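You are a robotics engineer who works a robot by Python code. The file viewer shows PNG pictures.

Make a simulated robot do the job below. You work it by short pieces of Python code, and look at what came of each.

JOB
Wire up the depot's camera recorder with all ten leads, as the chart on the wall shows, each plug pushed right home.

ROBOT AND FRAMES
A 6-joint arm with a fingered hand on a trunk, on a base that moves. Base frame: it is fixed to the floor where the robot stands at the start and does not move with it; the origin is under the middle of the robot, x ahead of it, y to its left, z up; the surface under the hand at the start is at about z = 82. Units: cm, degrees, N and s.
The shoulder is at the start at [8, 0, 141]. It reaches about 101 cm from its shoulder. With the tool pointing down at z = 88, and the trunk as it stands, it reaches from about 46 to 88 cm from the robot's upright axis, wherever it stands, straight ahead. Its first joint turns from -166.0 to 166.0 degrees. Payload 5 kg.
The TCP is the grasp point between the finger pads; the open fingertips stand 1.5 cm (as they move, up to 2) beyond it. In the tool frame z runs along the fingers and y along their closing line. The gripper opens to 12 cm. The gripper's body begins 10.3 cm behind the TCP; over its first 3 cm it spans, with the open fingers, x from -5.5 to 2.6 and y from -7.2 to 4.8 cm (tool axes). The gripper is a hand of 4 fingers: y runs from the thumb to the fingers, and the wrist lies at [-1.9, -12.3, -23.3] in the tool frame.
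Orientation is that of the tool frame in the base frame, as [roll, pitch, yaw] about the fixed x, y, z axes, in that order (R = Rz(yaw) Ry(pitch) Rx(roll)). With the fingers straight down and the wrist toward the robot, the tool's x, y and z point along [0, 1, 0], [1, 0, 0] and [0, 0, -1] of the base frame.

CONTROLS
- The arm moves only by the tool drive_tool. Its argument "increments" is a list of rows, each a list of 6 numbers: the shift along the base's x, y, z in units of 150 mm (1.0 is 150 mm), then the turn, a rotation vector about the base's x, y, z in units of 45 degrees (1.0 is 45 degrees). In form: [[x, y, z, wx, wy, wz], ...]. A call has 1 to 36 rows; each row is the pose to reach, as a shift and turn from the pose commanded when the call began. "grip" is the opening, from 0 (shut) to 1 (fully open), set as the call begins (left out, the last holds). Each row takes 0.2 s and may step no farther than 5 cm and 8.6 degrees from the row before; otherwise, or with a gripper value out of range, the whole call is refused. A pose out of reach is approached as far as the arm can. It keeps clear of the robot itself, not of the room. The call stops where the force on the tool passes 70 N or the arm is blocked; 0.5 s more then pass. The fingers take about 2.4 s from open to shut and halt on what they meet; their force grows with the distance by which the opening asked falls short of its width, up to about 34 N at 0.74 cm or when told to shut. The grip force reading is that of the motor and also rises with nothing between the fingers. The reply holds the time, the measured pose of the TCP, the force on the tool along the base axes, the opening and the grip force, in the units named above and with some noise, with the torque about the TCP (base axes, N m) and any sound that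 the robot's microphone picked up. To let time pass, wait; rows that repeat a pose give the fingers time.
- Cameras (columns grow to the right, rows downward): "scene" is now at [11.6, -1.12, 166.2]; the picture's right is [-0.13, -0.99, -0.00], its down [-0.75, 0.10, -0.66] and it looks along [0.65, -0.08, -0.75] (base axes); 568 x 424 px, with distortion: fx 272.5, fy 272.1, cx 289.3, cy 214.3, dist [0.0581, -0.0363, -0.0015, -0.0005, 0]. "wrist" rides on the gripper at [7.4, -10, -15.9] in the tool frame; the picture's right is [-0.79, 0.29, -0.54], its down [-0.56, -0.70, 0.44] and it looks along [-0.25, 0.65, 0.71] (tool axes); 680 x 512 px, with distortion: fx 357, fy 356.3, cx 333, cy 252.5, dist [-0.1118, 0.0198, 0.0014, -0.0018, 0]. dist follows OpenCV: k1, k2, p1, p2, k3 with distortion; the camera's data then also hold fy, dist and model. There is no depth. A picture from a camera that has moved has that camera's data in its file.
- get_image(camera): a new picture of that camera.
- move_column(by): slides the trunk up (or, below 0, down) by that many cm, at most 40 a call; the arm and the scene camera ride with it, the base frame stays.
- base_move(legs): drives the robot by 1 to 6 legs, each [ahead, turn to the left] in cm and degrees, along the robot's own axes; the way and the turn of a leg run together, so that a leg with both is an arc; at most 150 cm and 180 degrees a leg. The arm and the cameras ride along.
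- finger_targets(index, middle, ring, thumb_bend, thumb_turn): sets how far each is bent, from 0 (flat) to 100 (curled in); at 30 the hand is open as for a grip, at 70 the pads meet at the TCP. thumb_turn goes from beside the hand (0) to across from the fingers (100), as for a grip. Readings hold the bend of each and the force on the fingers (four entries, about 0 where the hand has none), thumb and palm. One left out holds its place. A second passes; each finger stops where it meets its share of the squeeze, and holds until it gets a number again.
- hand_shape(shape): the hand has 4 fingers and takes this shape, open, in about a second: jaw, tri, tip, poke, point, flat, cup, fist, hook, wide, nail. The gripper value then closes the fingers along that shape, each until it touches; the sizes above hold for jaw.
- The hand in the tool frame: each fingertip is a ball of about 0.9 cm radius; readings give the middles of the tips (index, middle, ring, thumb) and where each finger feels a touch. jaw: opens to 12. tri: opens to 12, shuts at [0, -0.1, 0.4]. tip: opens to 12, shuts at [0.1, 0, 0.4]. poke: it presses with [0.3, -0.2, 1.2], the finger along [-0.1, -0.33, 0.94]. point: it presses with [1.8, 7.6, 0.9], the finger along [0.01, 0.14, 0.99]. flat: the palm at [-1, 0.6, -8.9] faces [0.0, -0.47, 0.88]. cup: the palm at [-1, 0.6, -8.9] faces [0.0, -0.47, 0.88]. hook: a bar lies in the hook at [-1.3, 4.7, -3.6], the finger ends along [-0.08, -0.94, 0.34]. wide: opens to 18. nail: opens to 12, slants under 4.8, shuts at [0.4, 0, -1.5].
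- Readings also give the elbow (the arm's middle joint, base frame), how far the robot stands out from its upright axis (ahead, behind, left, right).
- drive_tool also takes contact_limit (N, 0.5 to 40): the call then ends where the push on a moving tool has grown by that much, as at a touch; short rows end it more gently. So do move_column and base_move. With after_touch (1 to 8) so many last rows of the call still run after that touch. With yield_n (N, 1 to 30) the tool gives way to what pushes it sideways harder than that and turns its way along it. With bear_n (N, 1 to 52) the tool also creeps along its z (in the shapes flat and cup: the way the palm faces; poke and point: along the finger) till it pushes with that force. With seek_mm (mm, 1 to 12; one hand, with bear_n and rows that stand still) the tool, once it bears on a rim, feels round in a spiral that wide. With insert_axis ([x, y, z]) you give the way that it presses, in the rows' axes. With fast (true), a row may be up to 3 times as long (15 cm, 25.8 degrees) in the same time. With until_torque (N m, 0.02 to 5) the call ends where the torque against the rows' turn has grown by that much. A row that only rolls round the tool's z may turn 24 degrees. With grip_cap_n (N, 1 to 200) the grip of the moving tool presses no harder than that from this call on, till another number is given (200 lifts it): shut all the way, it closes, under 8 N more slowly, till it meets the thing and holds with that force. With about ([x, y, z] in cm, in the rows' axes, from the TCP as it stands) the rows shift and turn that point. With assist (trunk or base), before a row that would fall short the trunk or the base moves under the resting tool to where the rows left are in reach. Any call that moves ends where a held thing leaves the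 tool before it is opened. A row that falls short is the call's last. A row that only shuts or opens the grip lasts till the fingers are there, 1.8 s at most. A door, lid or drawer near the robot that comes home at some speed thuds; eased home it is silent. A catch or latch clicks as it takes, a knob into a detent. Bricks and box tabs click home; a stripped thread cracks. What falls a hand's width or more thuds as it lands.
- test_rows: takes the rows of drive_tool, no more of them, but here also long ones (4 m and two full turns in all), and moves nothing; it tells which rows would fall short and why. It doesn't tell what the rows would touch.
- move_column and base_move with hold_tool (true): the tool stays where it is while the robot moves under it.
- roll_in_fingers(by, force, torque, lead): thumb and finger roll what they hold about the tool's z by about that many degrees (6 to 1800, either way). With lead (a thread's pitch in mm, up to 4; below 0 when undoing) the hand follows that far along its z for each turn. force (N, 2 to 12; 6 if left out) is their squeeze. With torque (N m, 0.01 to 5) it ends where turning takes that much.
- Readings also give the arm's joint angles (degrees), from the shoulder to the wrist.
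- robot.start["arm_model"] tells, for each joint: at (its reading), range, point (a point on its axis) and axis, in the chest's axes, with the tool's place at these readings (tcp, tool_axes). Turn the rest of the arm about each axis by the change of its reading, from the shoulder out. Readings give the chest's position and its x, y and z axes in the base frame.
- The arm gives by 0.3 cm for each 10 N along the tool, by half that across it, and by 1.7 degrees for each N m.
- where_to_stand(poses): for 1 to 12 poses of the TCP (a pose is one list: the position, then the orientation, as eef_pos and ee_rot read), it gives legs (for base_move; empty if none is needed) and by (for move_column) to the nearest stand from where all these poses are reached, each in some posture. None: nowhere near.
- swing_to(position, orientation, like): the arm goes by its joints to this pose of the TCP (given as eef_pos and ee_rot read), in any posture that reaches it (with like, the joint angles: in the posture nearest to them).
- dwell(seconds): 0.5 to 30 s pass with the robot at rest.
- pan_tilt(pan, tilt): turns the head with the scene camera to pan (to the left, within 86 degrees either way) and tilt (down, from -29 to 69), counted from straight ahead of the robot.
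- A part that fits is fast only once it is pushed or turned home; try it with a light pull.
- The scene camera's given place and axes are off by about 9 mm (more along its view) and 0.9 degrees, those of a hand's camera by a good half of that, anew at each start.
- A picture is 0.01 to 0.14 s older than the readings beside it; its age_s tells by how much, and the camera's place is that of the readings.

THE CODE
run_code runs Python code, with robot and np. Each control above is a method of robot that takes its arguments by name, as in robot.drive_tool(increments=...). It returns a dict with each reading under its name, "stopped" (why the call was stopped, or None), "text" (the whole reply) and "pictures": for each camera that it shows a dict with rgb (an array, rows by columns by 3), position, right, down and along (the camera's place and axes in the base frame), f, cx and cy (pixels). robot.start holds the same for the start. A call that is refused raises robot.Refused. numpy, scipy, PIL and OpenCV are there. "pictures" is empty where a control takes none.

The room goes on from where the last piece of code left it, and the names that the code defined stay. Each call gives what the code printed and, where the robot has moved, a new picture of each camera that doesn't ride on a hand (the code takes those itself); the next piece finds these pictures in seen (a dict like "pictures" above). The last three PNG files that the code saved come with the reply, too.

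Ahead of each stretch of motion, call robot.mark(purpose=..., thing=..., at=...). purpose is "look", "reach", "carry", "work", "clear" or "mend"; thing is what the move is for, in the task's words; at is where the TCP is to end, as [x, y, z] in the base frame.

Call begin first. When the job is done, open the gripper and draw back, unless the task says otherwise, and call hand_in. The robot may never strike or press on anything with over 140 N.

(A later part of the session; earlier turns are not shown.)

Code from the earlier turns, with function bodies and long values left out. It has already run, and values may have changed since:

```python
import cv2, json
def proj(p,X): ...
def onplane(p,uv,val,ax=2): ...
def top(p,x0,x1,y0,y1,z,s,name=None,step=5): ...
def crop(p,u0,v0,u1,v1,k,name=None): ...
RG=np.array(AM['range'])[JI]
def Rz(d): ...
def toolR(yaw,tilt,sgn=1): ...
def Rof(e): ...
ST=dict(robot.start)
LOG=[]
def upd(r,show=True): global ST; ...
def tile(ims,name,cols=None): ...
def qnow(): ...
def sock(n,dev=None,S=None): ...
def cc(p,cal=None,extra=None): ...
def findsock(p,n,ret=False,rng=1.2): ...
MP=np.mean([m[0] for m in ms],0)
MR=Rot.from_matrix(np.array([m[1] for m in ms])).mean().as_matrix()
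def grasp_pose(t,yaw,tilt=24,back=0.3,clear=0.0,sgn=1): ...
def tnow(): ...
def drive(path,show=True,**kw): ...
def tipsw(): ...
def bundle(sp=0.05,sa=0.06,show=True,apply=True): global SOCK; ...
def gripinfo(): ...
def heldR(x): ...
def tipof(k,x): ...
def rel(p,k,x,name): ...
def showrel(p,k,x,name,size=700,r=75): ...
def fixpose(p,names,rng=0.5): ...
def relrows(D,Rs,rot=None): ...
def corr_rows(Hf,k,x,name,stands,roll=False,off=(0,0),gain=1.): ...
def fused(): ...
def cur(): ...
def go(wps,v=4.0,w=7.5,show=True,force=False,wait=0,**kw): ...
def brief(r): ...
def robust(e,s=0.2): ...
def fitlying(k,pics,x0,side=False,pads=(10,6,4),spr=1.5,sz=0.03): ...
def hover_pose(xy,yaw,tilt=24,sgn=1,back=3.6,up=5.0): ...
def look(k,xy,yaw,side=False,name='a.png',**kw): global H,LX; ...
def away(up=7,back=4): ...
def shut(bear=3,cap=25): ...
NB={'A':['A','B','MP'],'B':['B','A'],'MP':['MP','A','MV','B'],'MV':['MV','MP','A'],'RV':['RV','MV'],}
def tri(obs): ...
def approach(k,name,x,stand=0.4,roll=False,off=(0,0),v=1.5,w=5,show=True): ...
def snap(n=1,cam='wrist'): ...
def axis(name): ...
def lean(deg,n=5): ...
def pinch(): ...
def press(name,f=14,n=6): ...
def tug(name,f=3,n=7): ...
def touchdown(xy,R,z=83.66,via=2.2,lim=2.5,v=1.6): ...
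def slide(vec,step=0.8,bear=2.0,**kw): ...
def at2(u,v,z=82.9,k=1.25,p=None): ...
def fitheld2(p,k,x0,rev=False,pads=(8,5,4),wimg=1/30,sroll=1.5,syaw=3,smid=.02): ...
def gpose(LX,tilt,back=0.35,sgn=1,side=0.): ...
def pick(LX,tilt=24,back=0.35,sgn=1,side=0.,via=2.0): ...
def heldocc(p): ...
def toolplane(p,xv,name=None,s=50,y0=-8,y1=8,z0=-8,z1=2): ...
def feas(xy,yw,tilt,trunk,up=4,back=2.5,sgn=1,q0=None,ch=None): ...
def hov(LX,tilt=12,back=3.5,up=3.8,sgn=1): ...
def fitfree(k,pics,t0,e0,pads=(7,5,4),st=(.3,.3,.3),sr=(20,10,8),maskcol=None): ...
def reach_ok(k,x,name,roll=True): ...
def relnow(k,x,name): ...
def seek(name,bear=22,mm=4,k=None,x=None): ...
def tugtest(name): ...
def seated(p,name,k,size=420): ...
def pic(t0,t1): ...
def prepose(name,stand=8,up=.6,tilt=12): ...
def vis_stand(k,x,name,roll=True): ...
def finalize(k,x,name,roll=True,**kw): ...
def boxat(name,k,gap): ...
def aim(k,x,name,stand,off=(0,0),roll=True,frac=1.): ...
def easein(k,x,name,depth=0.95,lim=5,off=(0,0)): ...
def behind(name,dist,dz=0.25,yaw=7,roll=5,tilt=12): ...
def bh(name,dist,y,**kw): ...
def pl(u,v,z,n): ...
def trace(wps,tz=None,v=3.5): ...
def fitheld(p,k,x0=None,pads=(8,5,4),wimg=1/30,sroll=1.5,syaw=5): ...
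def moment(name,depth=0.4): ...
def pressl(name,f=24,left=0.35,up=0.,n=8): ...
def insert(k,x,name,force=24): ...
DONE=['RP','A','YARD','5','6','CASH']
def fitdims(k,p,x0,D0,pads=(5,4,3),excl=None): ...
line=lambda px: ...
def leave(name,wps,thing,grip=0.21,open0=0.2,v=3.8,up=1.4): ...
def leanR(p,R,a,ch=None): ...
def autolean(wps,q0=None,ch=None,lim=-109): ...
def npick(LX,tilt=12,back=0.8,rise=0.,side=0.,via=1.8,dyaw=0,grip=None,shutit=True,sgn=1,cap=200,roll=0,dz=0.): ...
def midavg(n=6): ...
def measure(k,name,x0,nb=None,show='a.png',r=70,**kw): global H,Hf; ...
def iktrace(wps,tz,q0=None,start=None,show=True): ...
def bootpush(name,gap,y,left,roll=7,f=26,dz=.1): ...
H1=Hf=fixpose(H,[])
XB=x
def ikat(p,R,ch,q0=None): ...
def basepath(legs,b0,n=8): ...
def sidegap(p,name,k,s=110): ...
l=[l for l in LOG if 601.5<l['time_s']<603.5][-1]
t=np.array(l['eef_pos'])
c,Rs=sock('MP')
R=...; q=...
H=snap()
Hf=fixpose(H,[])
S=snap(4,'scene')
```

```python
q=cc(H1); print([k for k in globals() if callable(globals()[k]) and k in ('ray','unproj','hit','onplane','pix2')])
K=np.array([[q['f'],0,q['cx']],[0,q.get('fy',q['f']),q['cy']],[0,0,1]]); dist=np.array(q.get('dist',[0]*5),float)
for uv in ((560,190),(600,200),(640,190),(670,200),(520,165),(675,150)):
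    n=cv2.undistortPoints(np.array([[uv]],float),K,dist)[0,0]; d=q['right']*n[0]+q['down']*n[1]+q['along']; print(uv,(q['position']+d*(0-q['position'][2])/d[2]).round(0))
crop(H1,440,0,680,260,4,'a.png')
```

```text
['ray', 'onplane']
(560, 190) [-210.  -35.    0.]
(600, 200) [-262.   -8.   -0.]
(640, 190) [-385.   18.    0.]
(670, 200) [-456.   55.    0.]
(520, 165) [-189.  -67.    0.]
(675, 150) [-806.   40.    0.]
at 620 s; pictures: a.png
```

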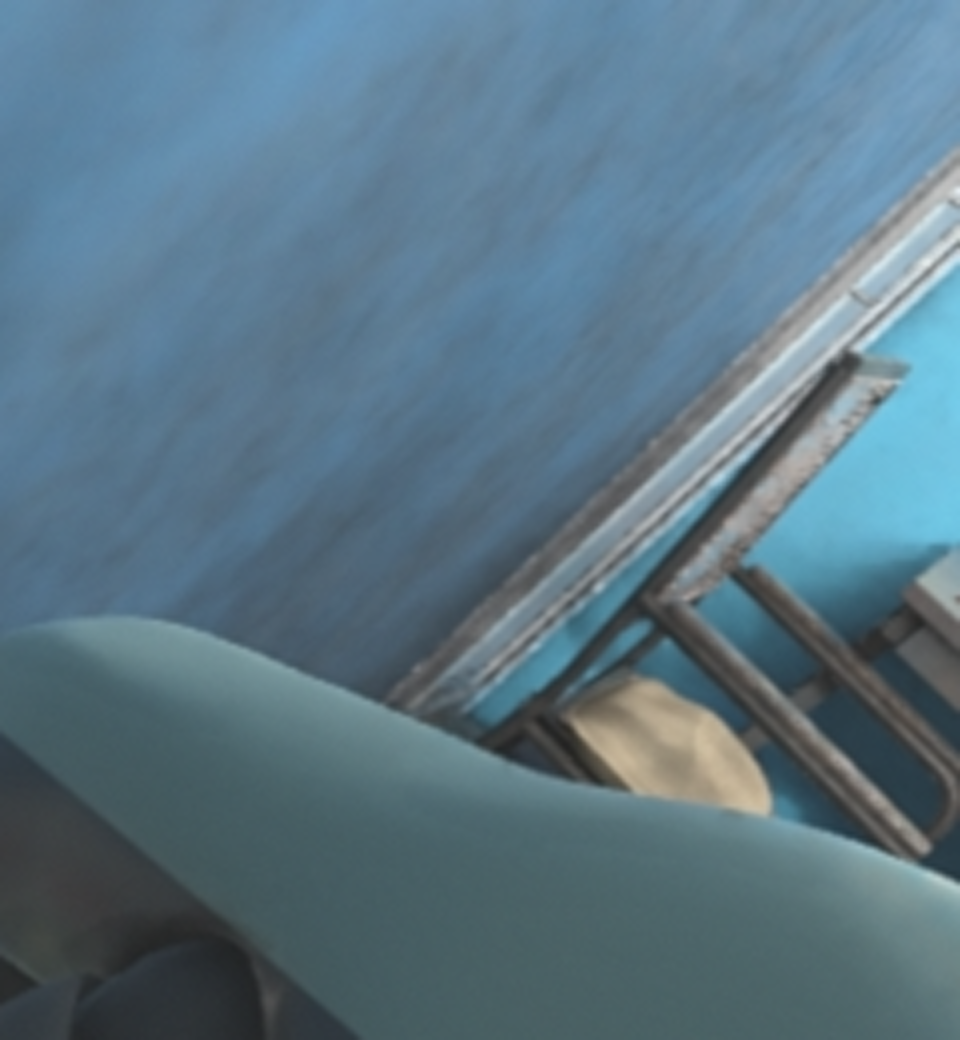

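```python
W=cur()
robot.mark(purpose='carry',thing='blue lead to BAYS: base shifts left under the resting hand',at=[float(v) for v in W[0]])
r=upd(robot.base_move(legs=[[-24.5,-40],[-7,40]],hold_tool=True)); print(ST['robot x, y, heading'],ST['chest position'],qnow(),ST['stands out'])
S=snap(4,'scene'); crop(S,0,0,568,424,2.2,'a.png')
```

```text
t 632.7 pos [73.08, 10.99, 94.91] rot [-179.8, -21.7, 10.0] F [-0.5, -0.3, 0.0] w 0.93 gf 34.0 | touch [[0.5, 0.58, -1.5], None, None, [0.23, -1.02, -1.53]]
[-7.54, 10.67, -0.8] [-7.45, 10.64, 140.89] [-10.7  36.7  68.9 -37.  -85.   93.8] [82.2, 29.6, 33.8, 33.8]
at 633 s; pictures: scene, a.png
```

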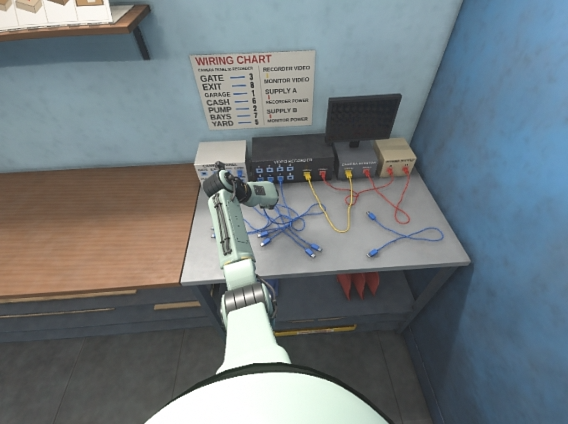

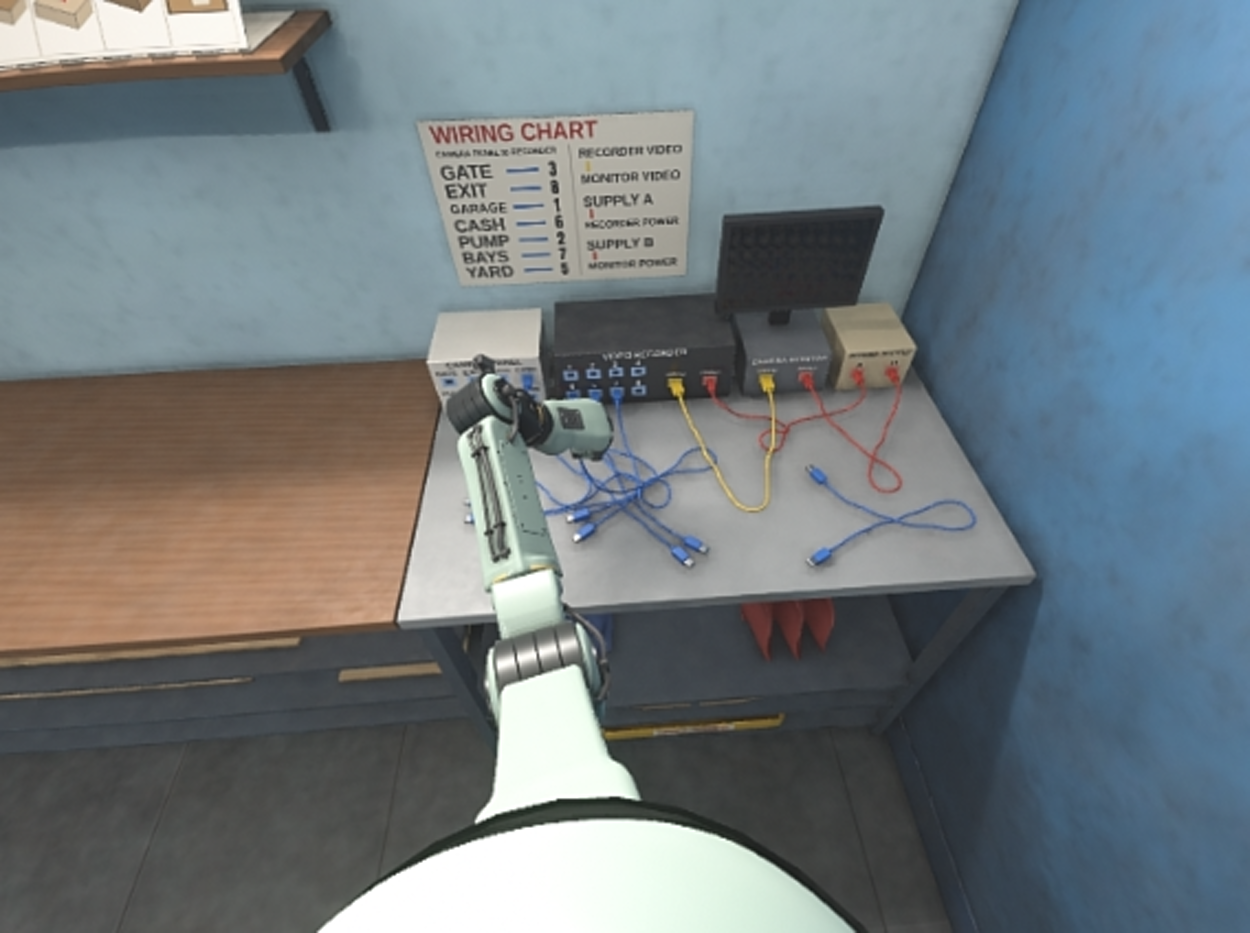

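```python
top(cc(S),20,90,-70,90,0,8,'a.png',step=10)
q=cc(S)
for nm,uv,z in (('leg foot',(497,742),0),('right foot',(876,733),0),('cab base',(300,727),0),('cab base2',(50,748),0),('yellow L',(610,738),2),('yellow R',(780,722),2),('top corner',(397,622),82.1),('bench',(200,640),82.1)):
    print(nm,onplane(q,np.array(uv)/2.2,z))
```

```text
leg foot [[59.989 40.99   0.   ]]
right foot [[ 48.901 -57.738   0.   ]]
cab base [[71.426 92.932  0.   ]]
cab base2 [[ 74.685 157.002   0.   ]]
yellow L [[56.179 11.501  2.   ]]
yellow R [[ 54.189 -33.279   2.   ]]
top corner [[52.072 40.592 82.1  ]]
bench [[53.317 68.969 82.1  ]]
at 633 s; pictures: a.png
```

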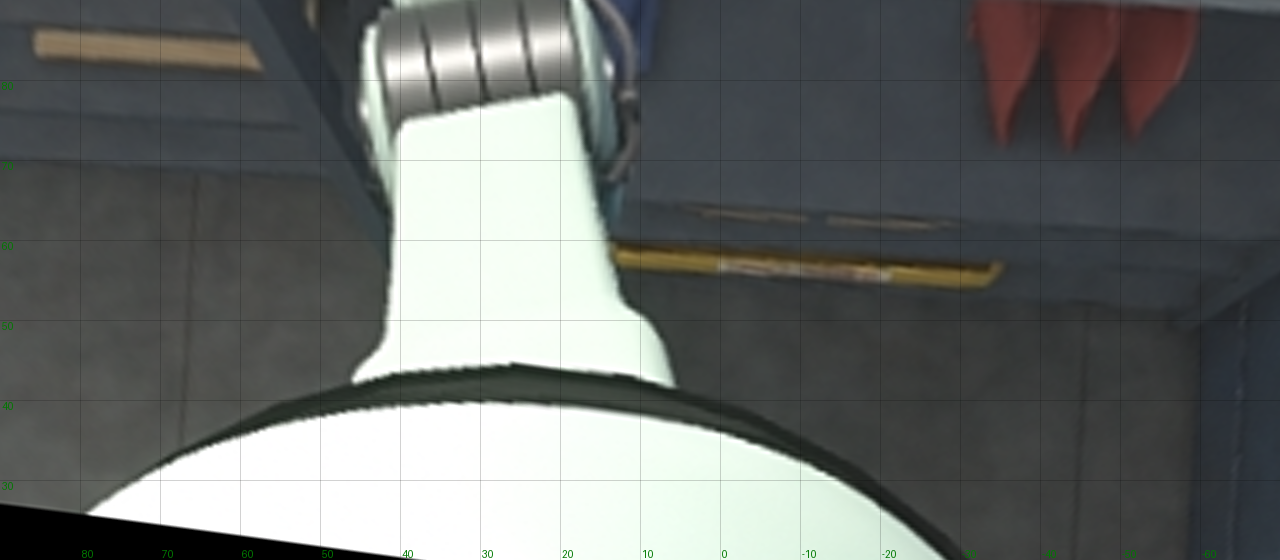

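```python
legs=[[7,41.3],[24.3,-40.5]]; print(np.round(basepath(legs,ST['robot x, y, heading'])[-1],1))
r=upd(robot.base_move(legs=legs,hold_tool=True)); print(ST['robot x, y, heading'],ST['chest position'],qnow(),ST['stands out'],r['text'][-300:])
H=snap(); crop(H,0,0,680,512,1.5,'a.png')
for n in ['1','2','3','4','8']:
    f=findsock(H,n,rng=1.8); print(n,None if f is None else (f['a'][:4],f['rel']))
```

```text
[21.2 21.2  0. ]
t 645.1 pos [73.41, 12.03, 95.05] rot [-179.6, -21.6, 10.7] F [-0.1, -0.6, -0.3] w 0.94 gf 34.2 | touch [[0.41, 0.51, -1.47], None, None, [0.27, -1.03, -1.58]]
[21.61, 21.65, 0.4] [21.55, 21.5, 140.88] [ -0.5  -3.9 128.3 -32.8 -95.5  75.6] [53.3, 29.6, 33.8, 33.8] -95.5, 75.6]
elbow: [30.74, 21.75, 99.6]
trunk travel left (down, up): [-68.8, 15.2]
robot x, y, heading: [21.61, 21.65, 0.4]
stands out: [53.3, 29.6, 33.8, 33.8]
chest position: [21.55, 21.5, 140.88]
chest axes: [[1.0, 0.0095, 0.0], [-0.0095, 1.0, 0.0], [0.0, 0.0, 1.0]]
head pan, tilt: [-7.3, 48.8]
moving? same 0
1 (array([0.074, 0.013, 2.75 , 2.247]), np.float64(0.06633104329225353))
2 (array([0.074, 0.016, 2.734, 2.248]), np.float64(0.057699362432917775))
3 (array([0.062, 0.035, 2.741, 2.258]), np.float64(0.03571784403711732))
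4 (array([0.069, 0.043, 2.761, 2.27 ]), np.float64(0.041791305973733525))
8 (array([0.067, 0.048, 2.741, 2.226]), np.float64(0.07219433160059054))
at 645 s; pictures: scene, a.png
```

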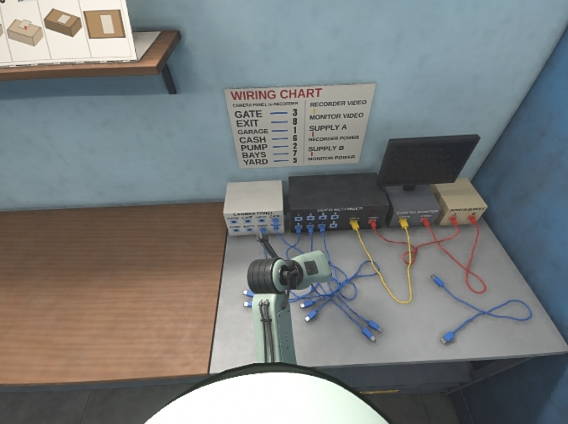

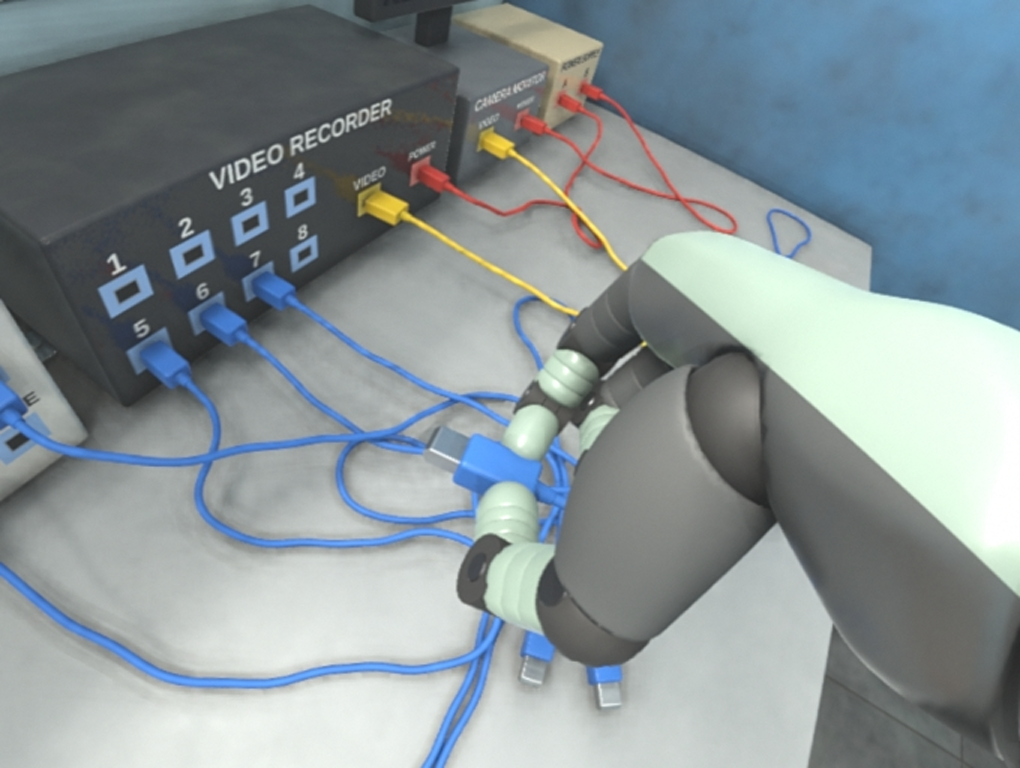

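```python
pp,pR=prepose('BAYS',7.5,tilt=22)
print(NB)
for tz in (141,136): iktrace([([80,24,91],toolR(2,22)),(pp,pR),aim('b',XB,'BAYS',-2)],tz)
robot.mark(purpose='carry',thing='blue lead, second plug, to BAYS',at=[float(v) for v in pp])
go([([80,24,94.5],toolR(2,22)),(pp+[-1,0,5.3],pR)],v=3.6)
upd(robot.move_column(by=-5))
XB=measure('b','BAYS',XB[:6],nb=['BAYS','PUMP','EXIT','GARAGE','GATE'])
```

```text
{'A': ['A', 'B', 'MP'], 'B': ['B', 'A'], 'MP': ['MP', 'A', 'MV', 'B'], 'MV': ['MV', 'MP', 'A'], 'RV': ['RV', 'MV'], 'YARD': ['YARD', 'GATE', 'EXIT', 'GARAGE', 'CASH', 'PUMP', 'BAYS', 'SPARE'], '1': ['1', '2', '3', '4', '5', '6', '7', '8', 'RV'], '2': ['2', '1', '3', '4', '5', '6', '7', '8', 'RV'], '3': ['3', '1', '2', '4', '5', '6', '7', '8', 'RV'], '4': ['4', '1', '2', '3', '5', '6', '7', '8', 'RV'], '5': ['5', '1', '2', '3', '4', '6', '7', '8', 'RV'], '6': ['6', '1', '2', '3', '4', '5', '7', '8', 'RV'], '7': ['7', '1', '2', '3', '4', '5', '6', '8', 'RV'], '8': ['8', '1', '2', '3', '4', '5', '6', '7', 'RV'], 'GATE': ['GATE', 'EXIT', 'GARAGE', 'CASH', 'PUMP', 'BAYS', 'YARD', 'SPARE'], 'EXIT': ['EXIT', 'GATE', 'GARAGE', 'CASH', 'PUMP', 'BAYS', 'YARD', 'SPARE'], 'GARAGE': ['GARAGE', 'GATE', 'EXIT', 'CASH', 'PUMP', 'BAYS', 'YARD', 'SPARE'], 'CASH': ['CASH', 'GATE', 'EXIT', 'GARAGE', 'PUMP', 'BAYS', 'YARD', 'SPARE'], 'PUMP': ['PUMP', 'GATE', 'EXIT', 'GARAGE', 'CASH', 'BAYS', 'YARD', 'SPARE'], 'BAYS': ['BAYS', 'GATE', 'EXIT', 'GARAGE', 'CASH', 'PUMP', 'YARD', 'SPARE'], 'SPARE': ['SPARE', 'GATE', 'EXIT', 'GARAGE', 'CASH', 'PUMP', 'BAYS', 'YARD']}
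141 [80. 24. 91.] [ -19.    8.  107.  -43. -103.  101.] 0.00 elbow [ 38.  25. 101.]
141 [90.6 29.7 84.5] [-22.  26.  70. -42. -93. 120.] 0.00 elbow [ 49.  30. 106.]
141 [96.9 29.1 84.2] [-19.  36.  52. -42. -85. 122.] 0.00 elbow [ 55.  31. 110.]
136 [80. 24. 91.] [ -19.   11.  112.  -45. -109.   95.] 0.00 elbow [40. 25. 97.]
136 [90.6 29.7 84.5] [-22.  26.  77. -43. -99. 114.] 0.00 elbow [ 49.  30. 101.]
136 [96.9 29.1 84.2] [-19.  35.  62. -42. -92. 116.] 0.00 elbow [ 55.  30. 105.]
check: n 9 err 0.00 elbow zmin 101.6 jump 9 qmin [ -22.   -3.   80.  -44. -107.   78.] qmax [ -3.  25. 127. -35. -97. 113.] end [ -22.   25.   80.  -43. -101.  113.]
t 647.4 pos [89.64, 29.78, 89.9] rot [-179.9, -22.0, -3.1] F [0.1, 0.1, 0.3] w 0.94 gf 34.1 | touch [[0.48, 0.58, -1.43], None, None, [0.27, -1.02, -1.61]]
t 648.5 pos [89.59, 29.87, 84.96] rot [-179.8, -22.0, -3.1] F [0.0, 0.1, -0.6] w 0.94 gf 33.5 | touch [[0.42, 0.6, -1.44], None, None, [0.32, -1.08, -1.63]]
moving? same 2
fix ['BAYS', 'PUMP', 'EXIT', 'GARAGE', 'GATE'] [-0.02  -0.13   0.011  0.013 -0.004 -0.015] cam-eef [ 0.108 -0.027 -0.017]
mid [ 0.37 -0.22 -1.52] held [  0.919  -0.202  -1.127 -19.346  -1.972   0.734] dims [2.65 1.52 1.24 1.22] rms 2.4 | tip rel [-5.243  0.108  0.982] ang [ 0.981 -2.639 -1.723]
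at 649 s; pictures: scene, a.png
```

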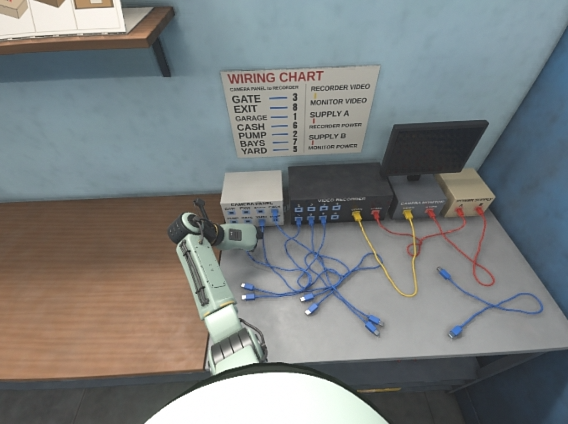

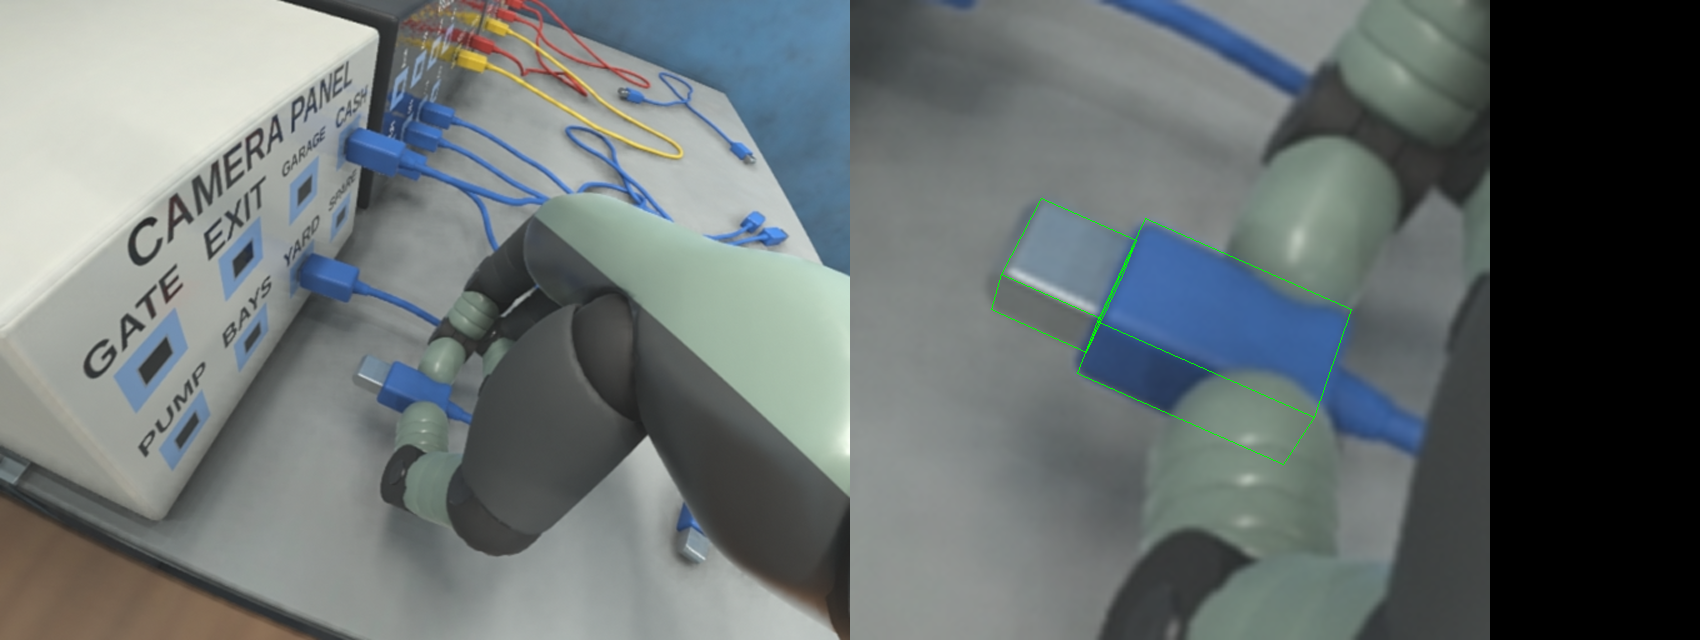

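```python
assert reach_ok('b',XB,'BAYS')
robot.mark(purpose='work',thing='blue lead plug into socket BAYS',at=[float(v) for v in aim('b',XB,'BAYS',-1.22)[0]])
d=easein('b',XB,'BAYS',off=(-.1,-.1))
H=snap(); crop(H,0,0,680,512,1.5,'a.png')
```

```text
deep reach [-19.  36.  60. -42. -93. 114.] 0.00
t 652.5 pos [95.04, 29.18, 84.08] rot [178.9, -19.7, -1.1] F [-0.9, 2.7, 1.5] w 0.94 gf 35.0 | touch [[0.41, 0.57, -1.44], None, None, [0.33, -1.06, -1.72]] | STOP stopped in row 11: the force on the tool changed by as much as was asked; the commanded po
now [ 0.232 -0.013 -0.145] [-0.1, -0.08, -0.05]
at 652 s; pictures: scene, a.png
```

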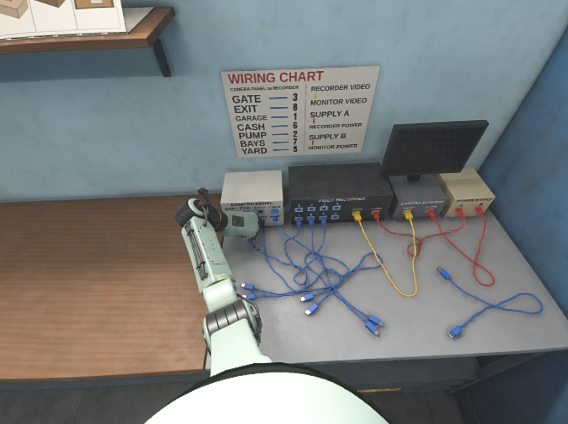

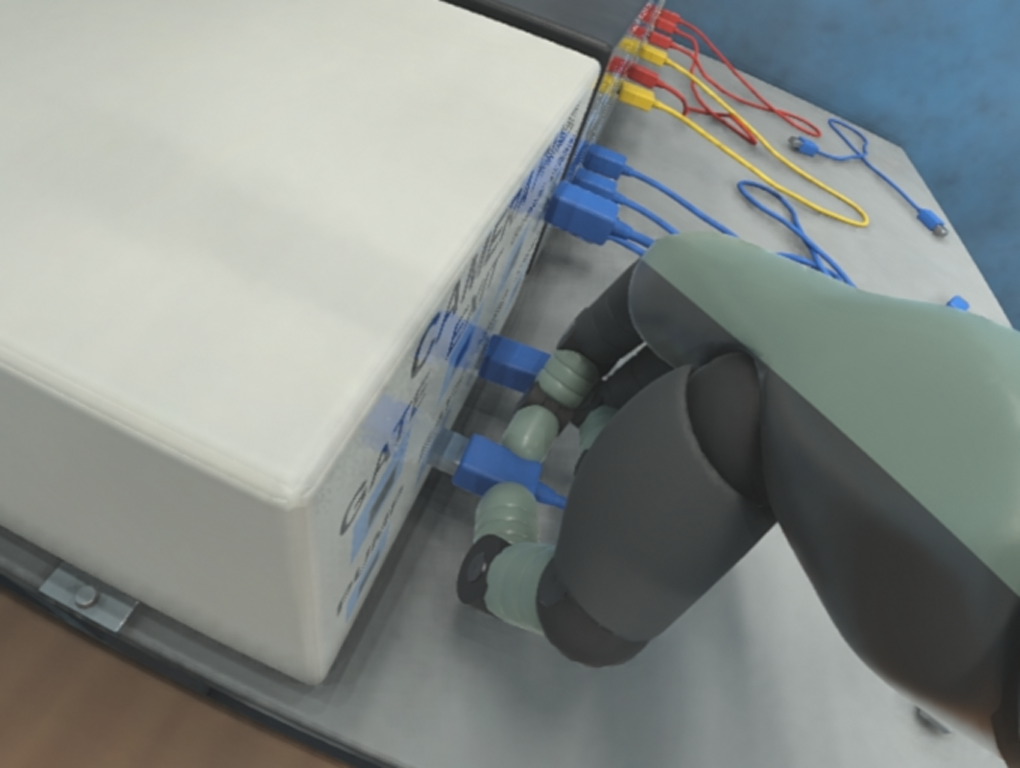

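```python
r=seek('BAYS',24,3,'b',XB); print(r['text'][-400:]); print(relnow('b',XB,'BAYS'),moment('BAYS'))
H=snap(); crop(H,150,150,550,450,2.5,'a.png')
```

```text
t 657.5 pos [96.23, 29.12, 84.21] rot [178.6, -16.1, -5.3] F [-8.4, 1.5, 3.2] w 0.9 gf 34.2 | mean force [-7.4, 1.98, 1.35] | touch [[0.42, 0.6, -1.27], None, None, [0.12, -0.93, -1.63]] | heard snap | the tool went since the first touch [1.17, -0.01, 0.25] | STOP stopped in row 4: it sank and bears again, or is held from two sides; the commanded pose i
]
trunk travel left (down, up): [-63.9, 20.1]
robot x, y, heading: [21.63, 21.65, 0.5]
stands out: [79.8, 29.6, 33.8, 33.8]
chest position: [21.39, 21.4, 135.88]
chest axes: [[1.0, 0.0096, 0.0012], [-0.0096, 1.0, -0.0003], [-0.0012, 0.0003, 1.0]]
head pan, tilt: [-7.3, 48.8]
heard: snap
stopped in row 4: it sank and bears again, or is held from two sides; the commanded pose is now the measured one
[ 1.45  -0.234 -0.1  ] (array([-8.473,  1.007,  3.2  ]), array([-0.064, -0.019, -0.172]))
at 657 s; pictures: scene, a.png
```

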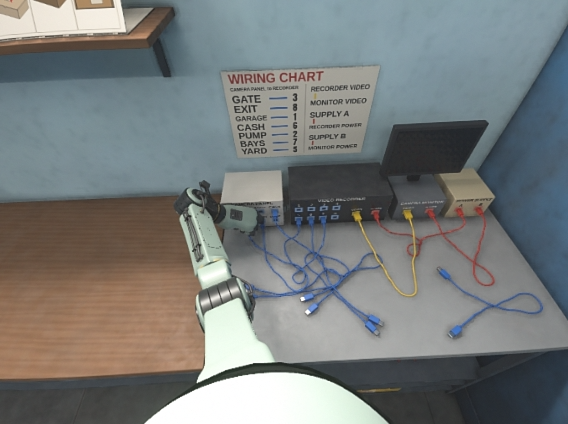

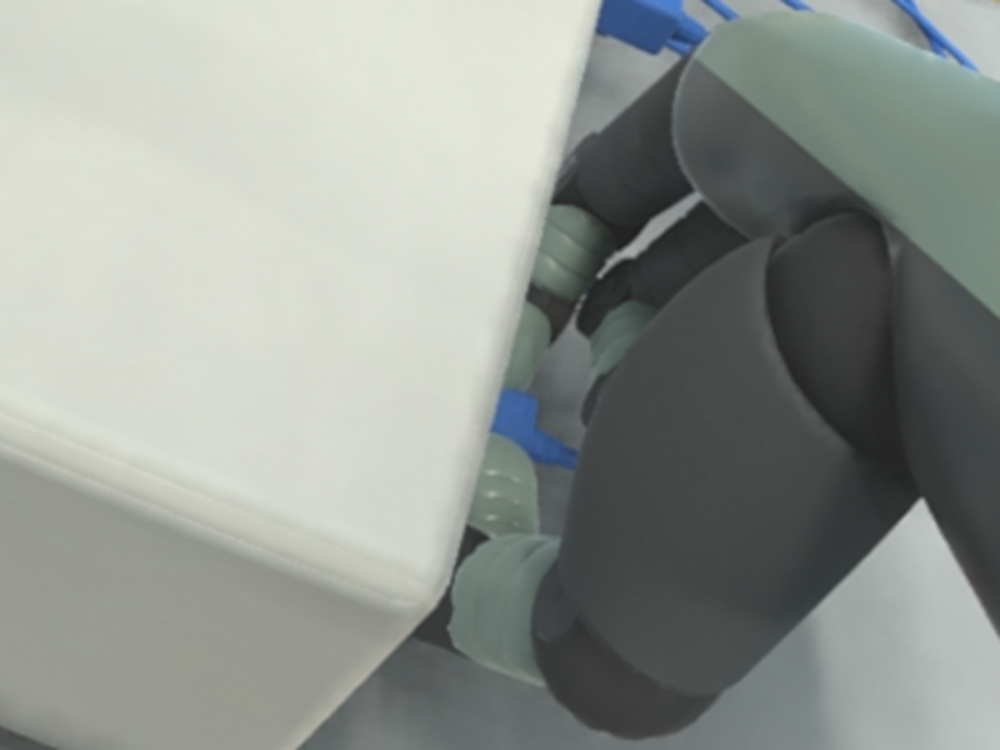

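```python
robot.mark(purpose='work',thing='light pull on the plug in BAYS',at=[float(v) for v in cur()[0]])
ok=tugtest('BAYS'); print(ok)
if ok: DONE.append('BAYS')
S=snap(12,'scene'); top(cc(S),52,98,-20,40,82.4,24,'a.png')
```

```text
t 659.2 pos [96.01, 29.16, 84.06] rot [178.6, -16.0, -5.1] F [3.5, 1.5, 1.6] w 0.85 gf 34.3 | mean force [2.57, 1.35, 2.07] | touch [[0.48, 0.61, -1.31], None, None, [0.35, -1.04, -1.56]]
tug: moved -0.18 force 3.4
True
at 659 s; pictures: scene, a.png
```

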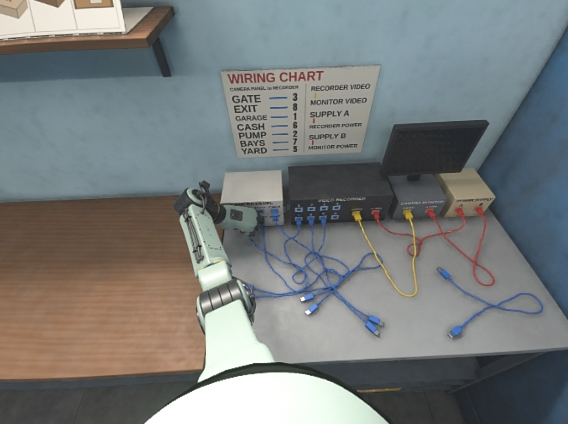

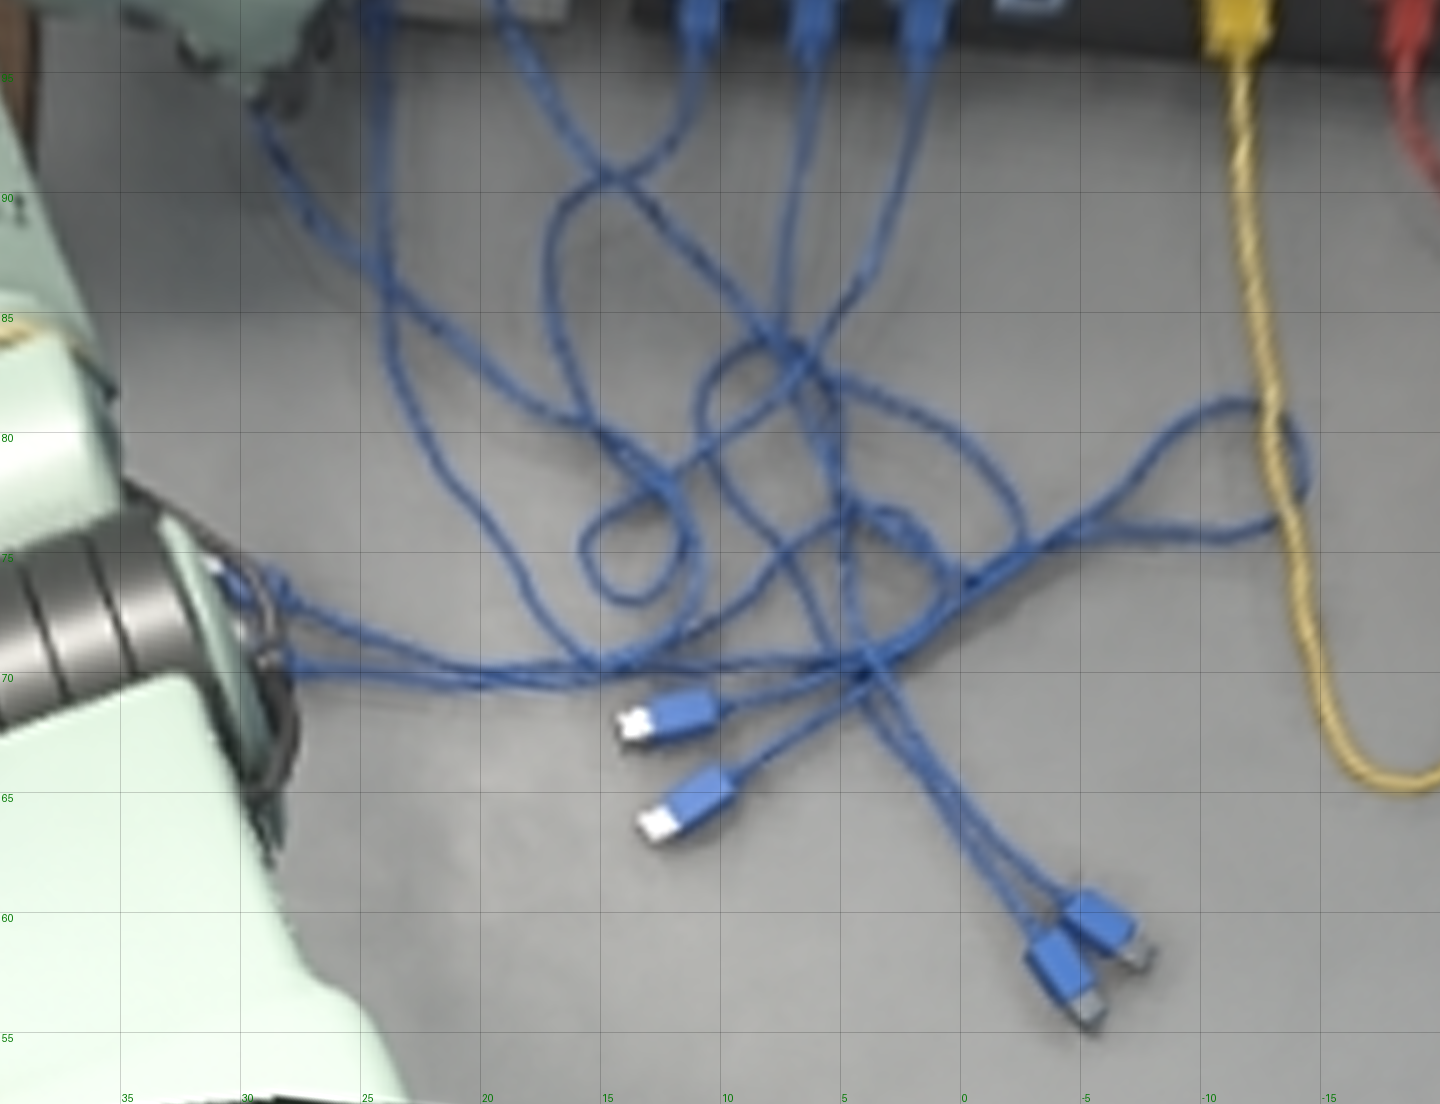

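```python
wps=[([84,27,89],toolR(-2,16)),([72,15,90],toolR(0,16)),([66,6,89],toolR(0,16))]
iktrace(wps,135.9)
leave('BAYS',wps,'red plug at the monitor (passing over the tangle)',grip=0.2,open0=0.2)
H=snap(4); HT=Hf=fixpose(H,[]); crop(H,0,0,680,512,1.5,'a.png'); top(cc(Hf),66,90,-16,24,82.5,36,'b.png',step=2)
```

```text
135.9 [84. 27. 89.] [ -20.   20.   96.  -44. -112.  100.] 0.00 elbow [46. 28. 99.]
135.9 [72. 15. 90.] [  -9.    1.  124.  -42. -110.   84.] 0.00 elbow [34. 22. 95.]
135.9 [66.  6. 89.] [   7.   -8.  132.  -36. -101.   74.] 0.00 elbow [28. 22. 95.]
t 661.4 pos [95.99, 29.46, 84.33] rot [178.4, -15.8, -4.9] F [1.0, 8.2, 2.6] w 2.63 gf 0.0 | mean force [1.0, 3.23, 1.21] | touch [[0.21, 4.82, -1.64], None, None, None]
check: n 12 err 0.01 elbow zmin 96.1 jump 13 qmin [ -21.   -8.   62.  -44. -114.   74.] qmax [   7.   37.  132.  -36. -100.  113.] end [   7.   -8.  132.  -36. -101.   74.]
t 664.5 pos [65.65, 5.71, 88.62] rot [-179.9, -16.2, -0.3] F [-0.3, -0.2, -0.2] w 2.6 gf 0.0
fix [] [0. 0. 0. 0. 0. 0.] cam-eef [0.161 0.137 0.143]
at 665 s; pictures: scene, a.png, b.png
```

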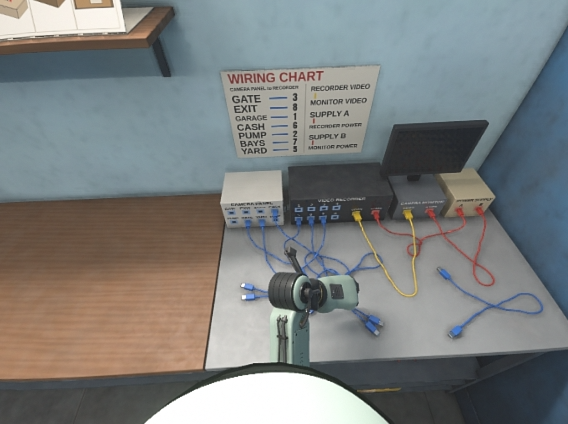

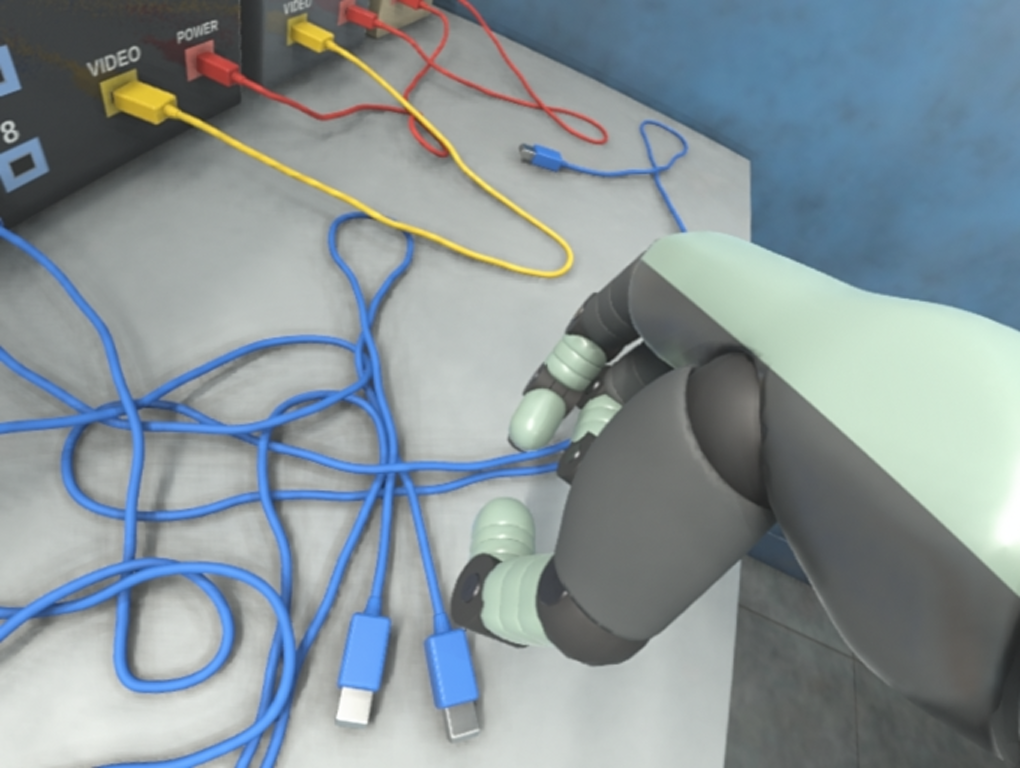

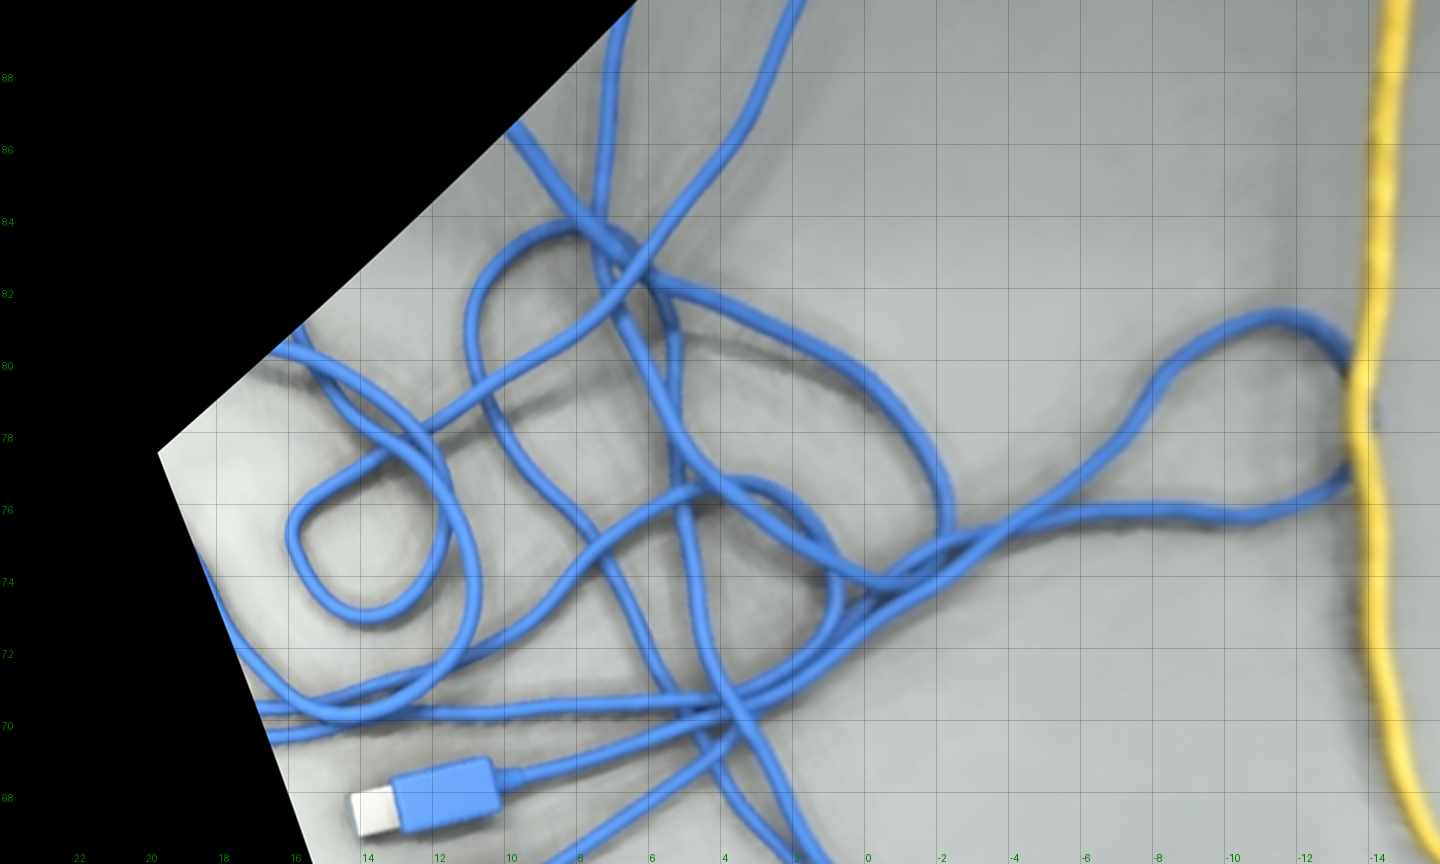

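```python
top(cc(HT),67,80,-6,9,82.6,90,'a.png',step=50)
print(RG.tolist())
for L in ([57,-4.3,212],[59.5,-7.0,230]):
  for tz in (141,148,155):
    p,R=gpose(np.array(L,float),12,.8); seen_=[]
    for j6 in (-160,-100,100,160):
      for j4 in (-30,30):
        q,e,el=ikat(p,R,[21.5,21.5,tz,0.5],np.array([40,30,60,j4,-100,j6.__float__()]))
        if e<3 and not any(np.abs(q-s).max()<3 for s in seen_): seen_.append(q); print(L,tz,q.round(0),'%.2f'%e,el.round(0))
```

```text
[[-164.0, 164.0], [-66.0, 124.0], [16.0, 147.0], [-164.0, 164.0], [-115.0, 115.0], [-172.0, 172.0]]
[57, -4.3, 212] 155 [  39.   27.   41.    3. -106. -157.] 0.00 [ 47.   8. 120.]
[59.5, -7.0, 230] 148 [  35.   25.   56.   -7. -115. -172.] 2.62 [ 47.  10. 113.]
[59.5, -7.0, 230] 155 [  35.   33.   29.   -6. -101. -170.] 0.00 [ 51.   7. 123.]
at 665 s; pictures: a.png
```

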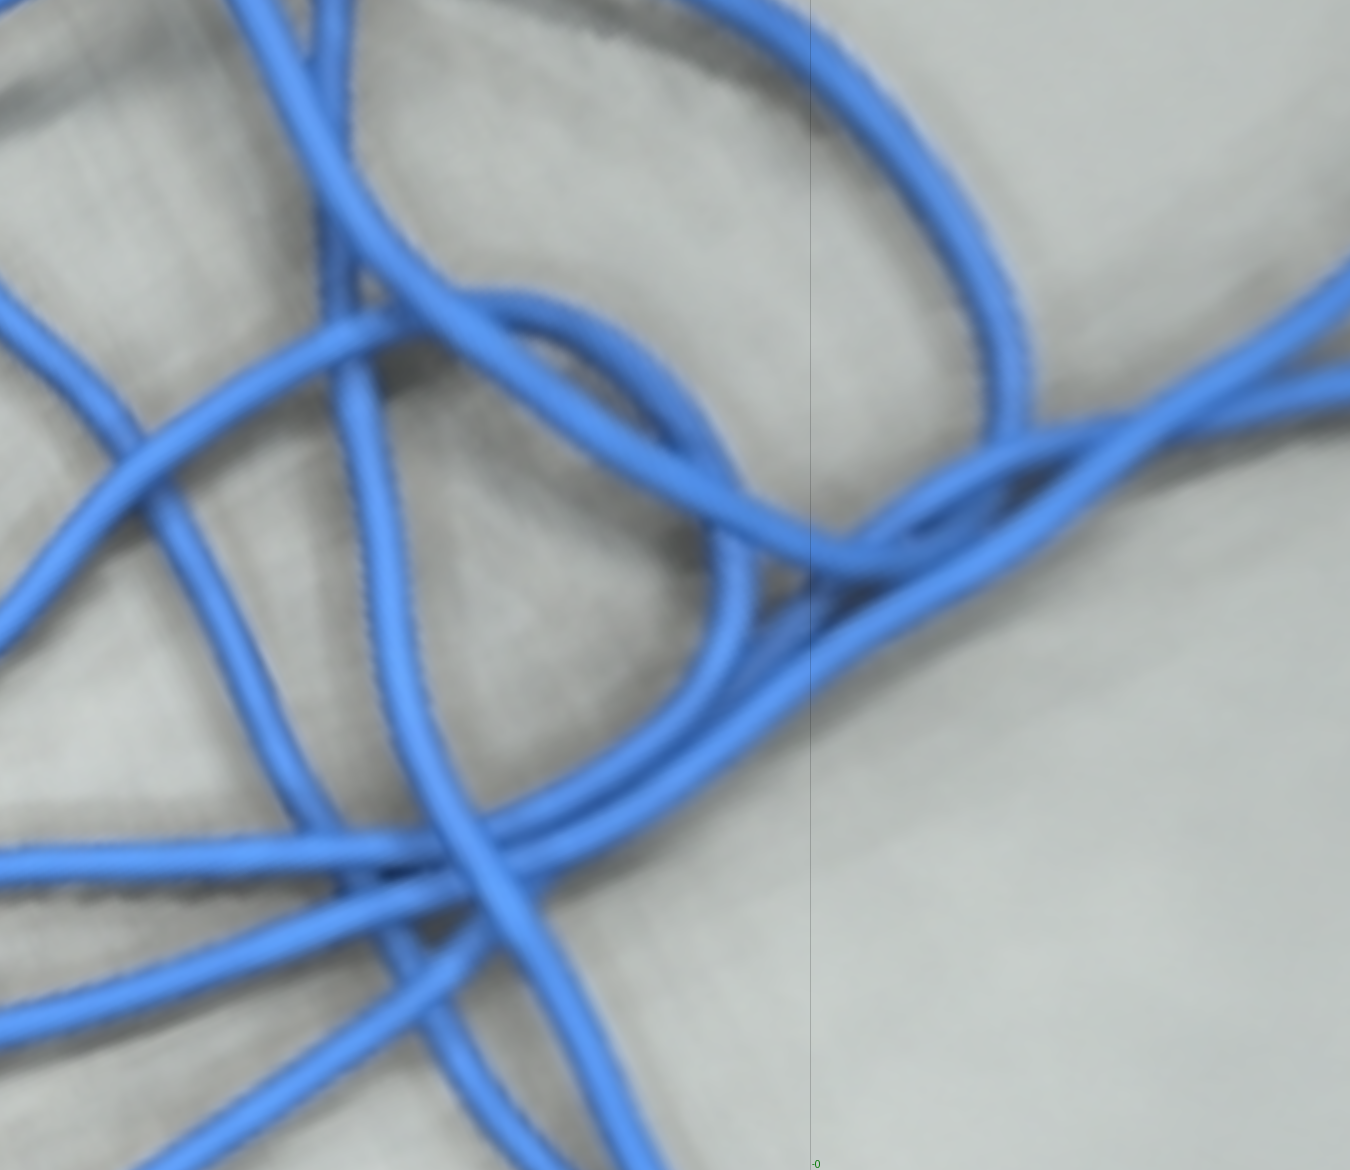

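```python
print(sock('MP')[0])
p1,R1=bh('MP',5.6,-.3,dz=2.2,yaw=0,roll=0,tilt=24)
iktrace([([76,-18,90],toolR(-3,20)),(p1,R1),bh('MP',3.0,0,dz=.1,yaw=0,roll=0,tilt=24)],135.9)
robot.mark(purpose='mend',thing='red plug at the monitor: press it straight and home again',at=[float(v) for v in p1])
go([([76,-18,90],toolR(-3,20)),(p1,R1)],v=4,grip=0.12)
H=snap(); Hf=fixpose(H,[]); a=seated(Hf,'MP','r',600); tile([crop(H,0,0,680,512,1.25),a],'a.png'); tile([sidegap(Hf,n,'r') for n in ('MP','A','B')],'b.png')
```

```text
[ 94.005 -36.006  86.495]
135.9 [ 76. -18.  90.] [ 36.  15. 105. -21. -84.  59.] 0.00 elbow [41. 13. 98.]
135.9 [ 88.6 -36.   87.1] [ 43.  46.  47. -19. -53.  65.] 0.01 elbow [ 53.  -0. 110.]
135.9 [ 91.3 -35.9  85. ] [ 42.  53.  29. -24. -44.  72.] 0.00 elbow [ 56.  -1. 114.]
check: n 14 err 0.01 elbow zmin 96.4 jump 13 qmin [ 11.  -8.  46. -34. -99.  59.] qmax [ 43.  46. 131. -18. -53.  73.] end [ 43.  46.  46. -19. -53.  65.]
t 667.8 pos [88.76, -36.1, 87.24] rot [-179.7, -23.9, -3.4] F [-0.4, -0.2, -0.2] w 1.56 gf 0.0
moving? same 2
fix [] [0. 0. 0. 0. 0. 0.] cam-eef [-0.08  -0.148  0.015]
MP gap 0.25 [-0.053  0.016 -3.65   1.632  3.702]
at 668 s; pictures: scene, a.png, b.png
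```

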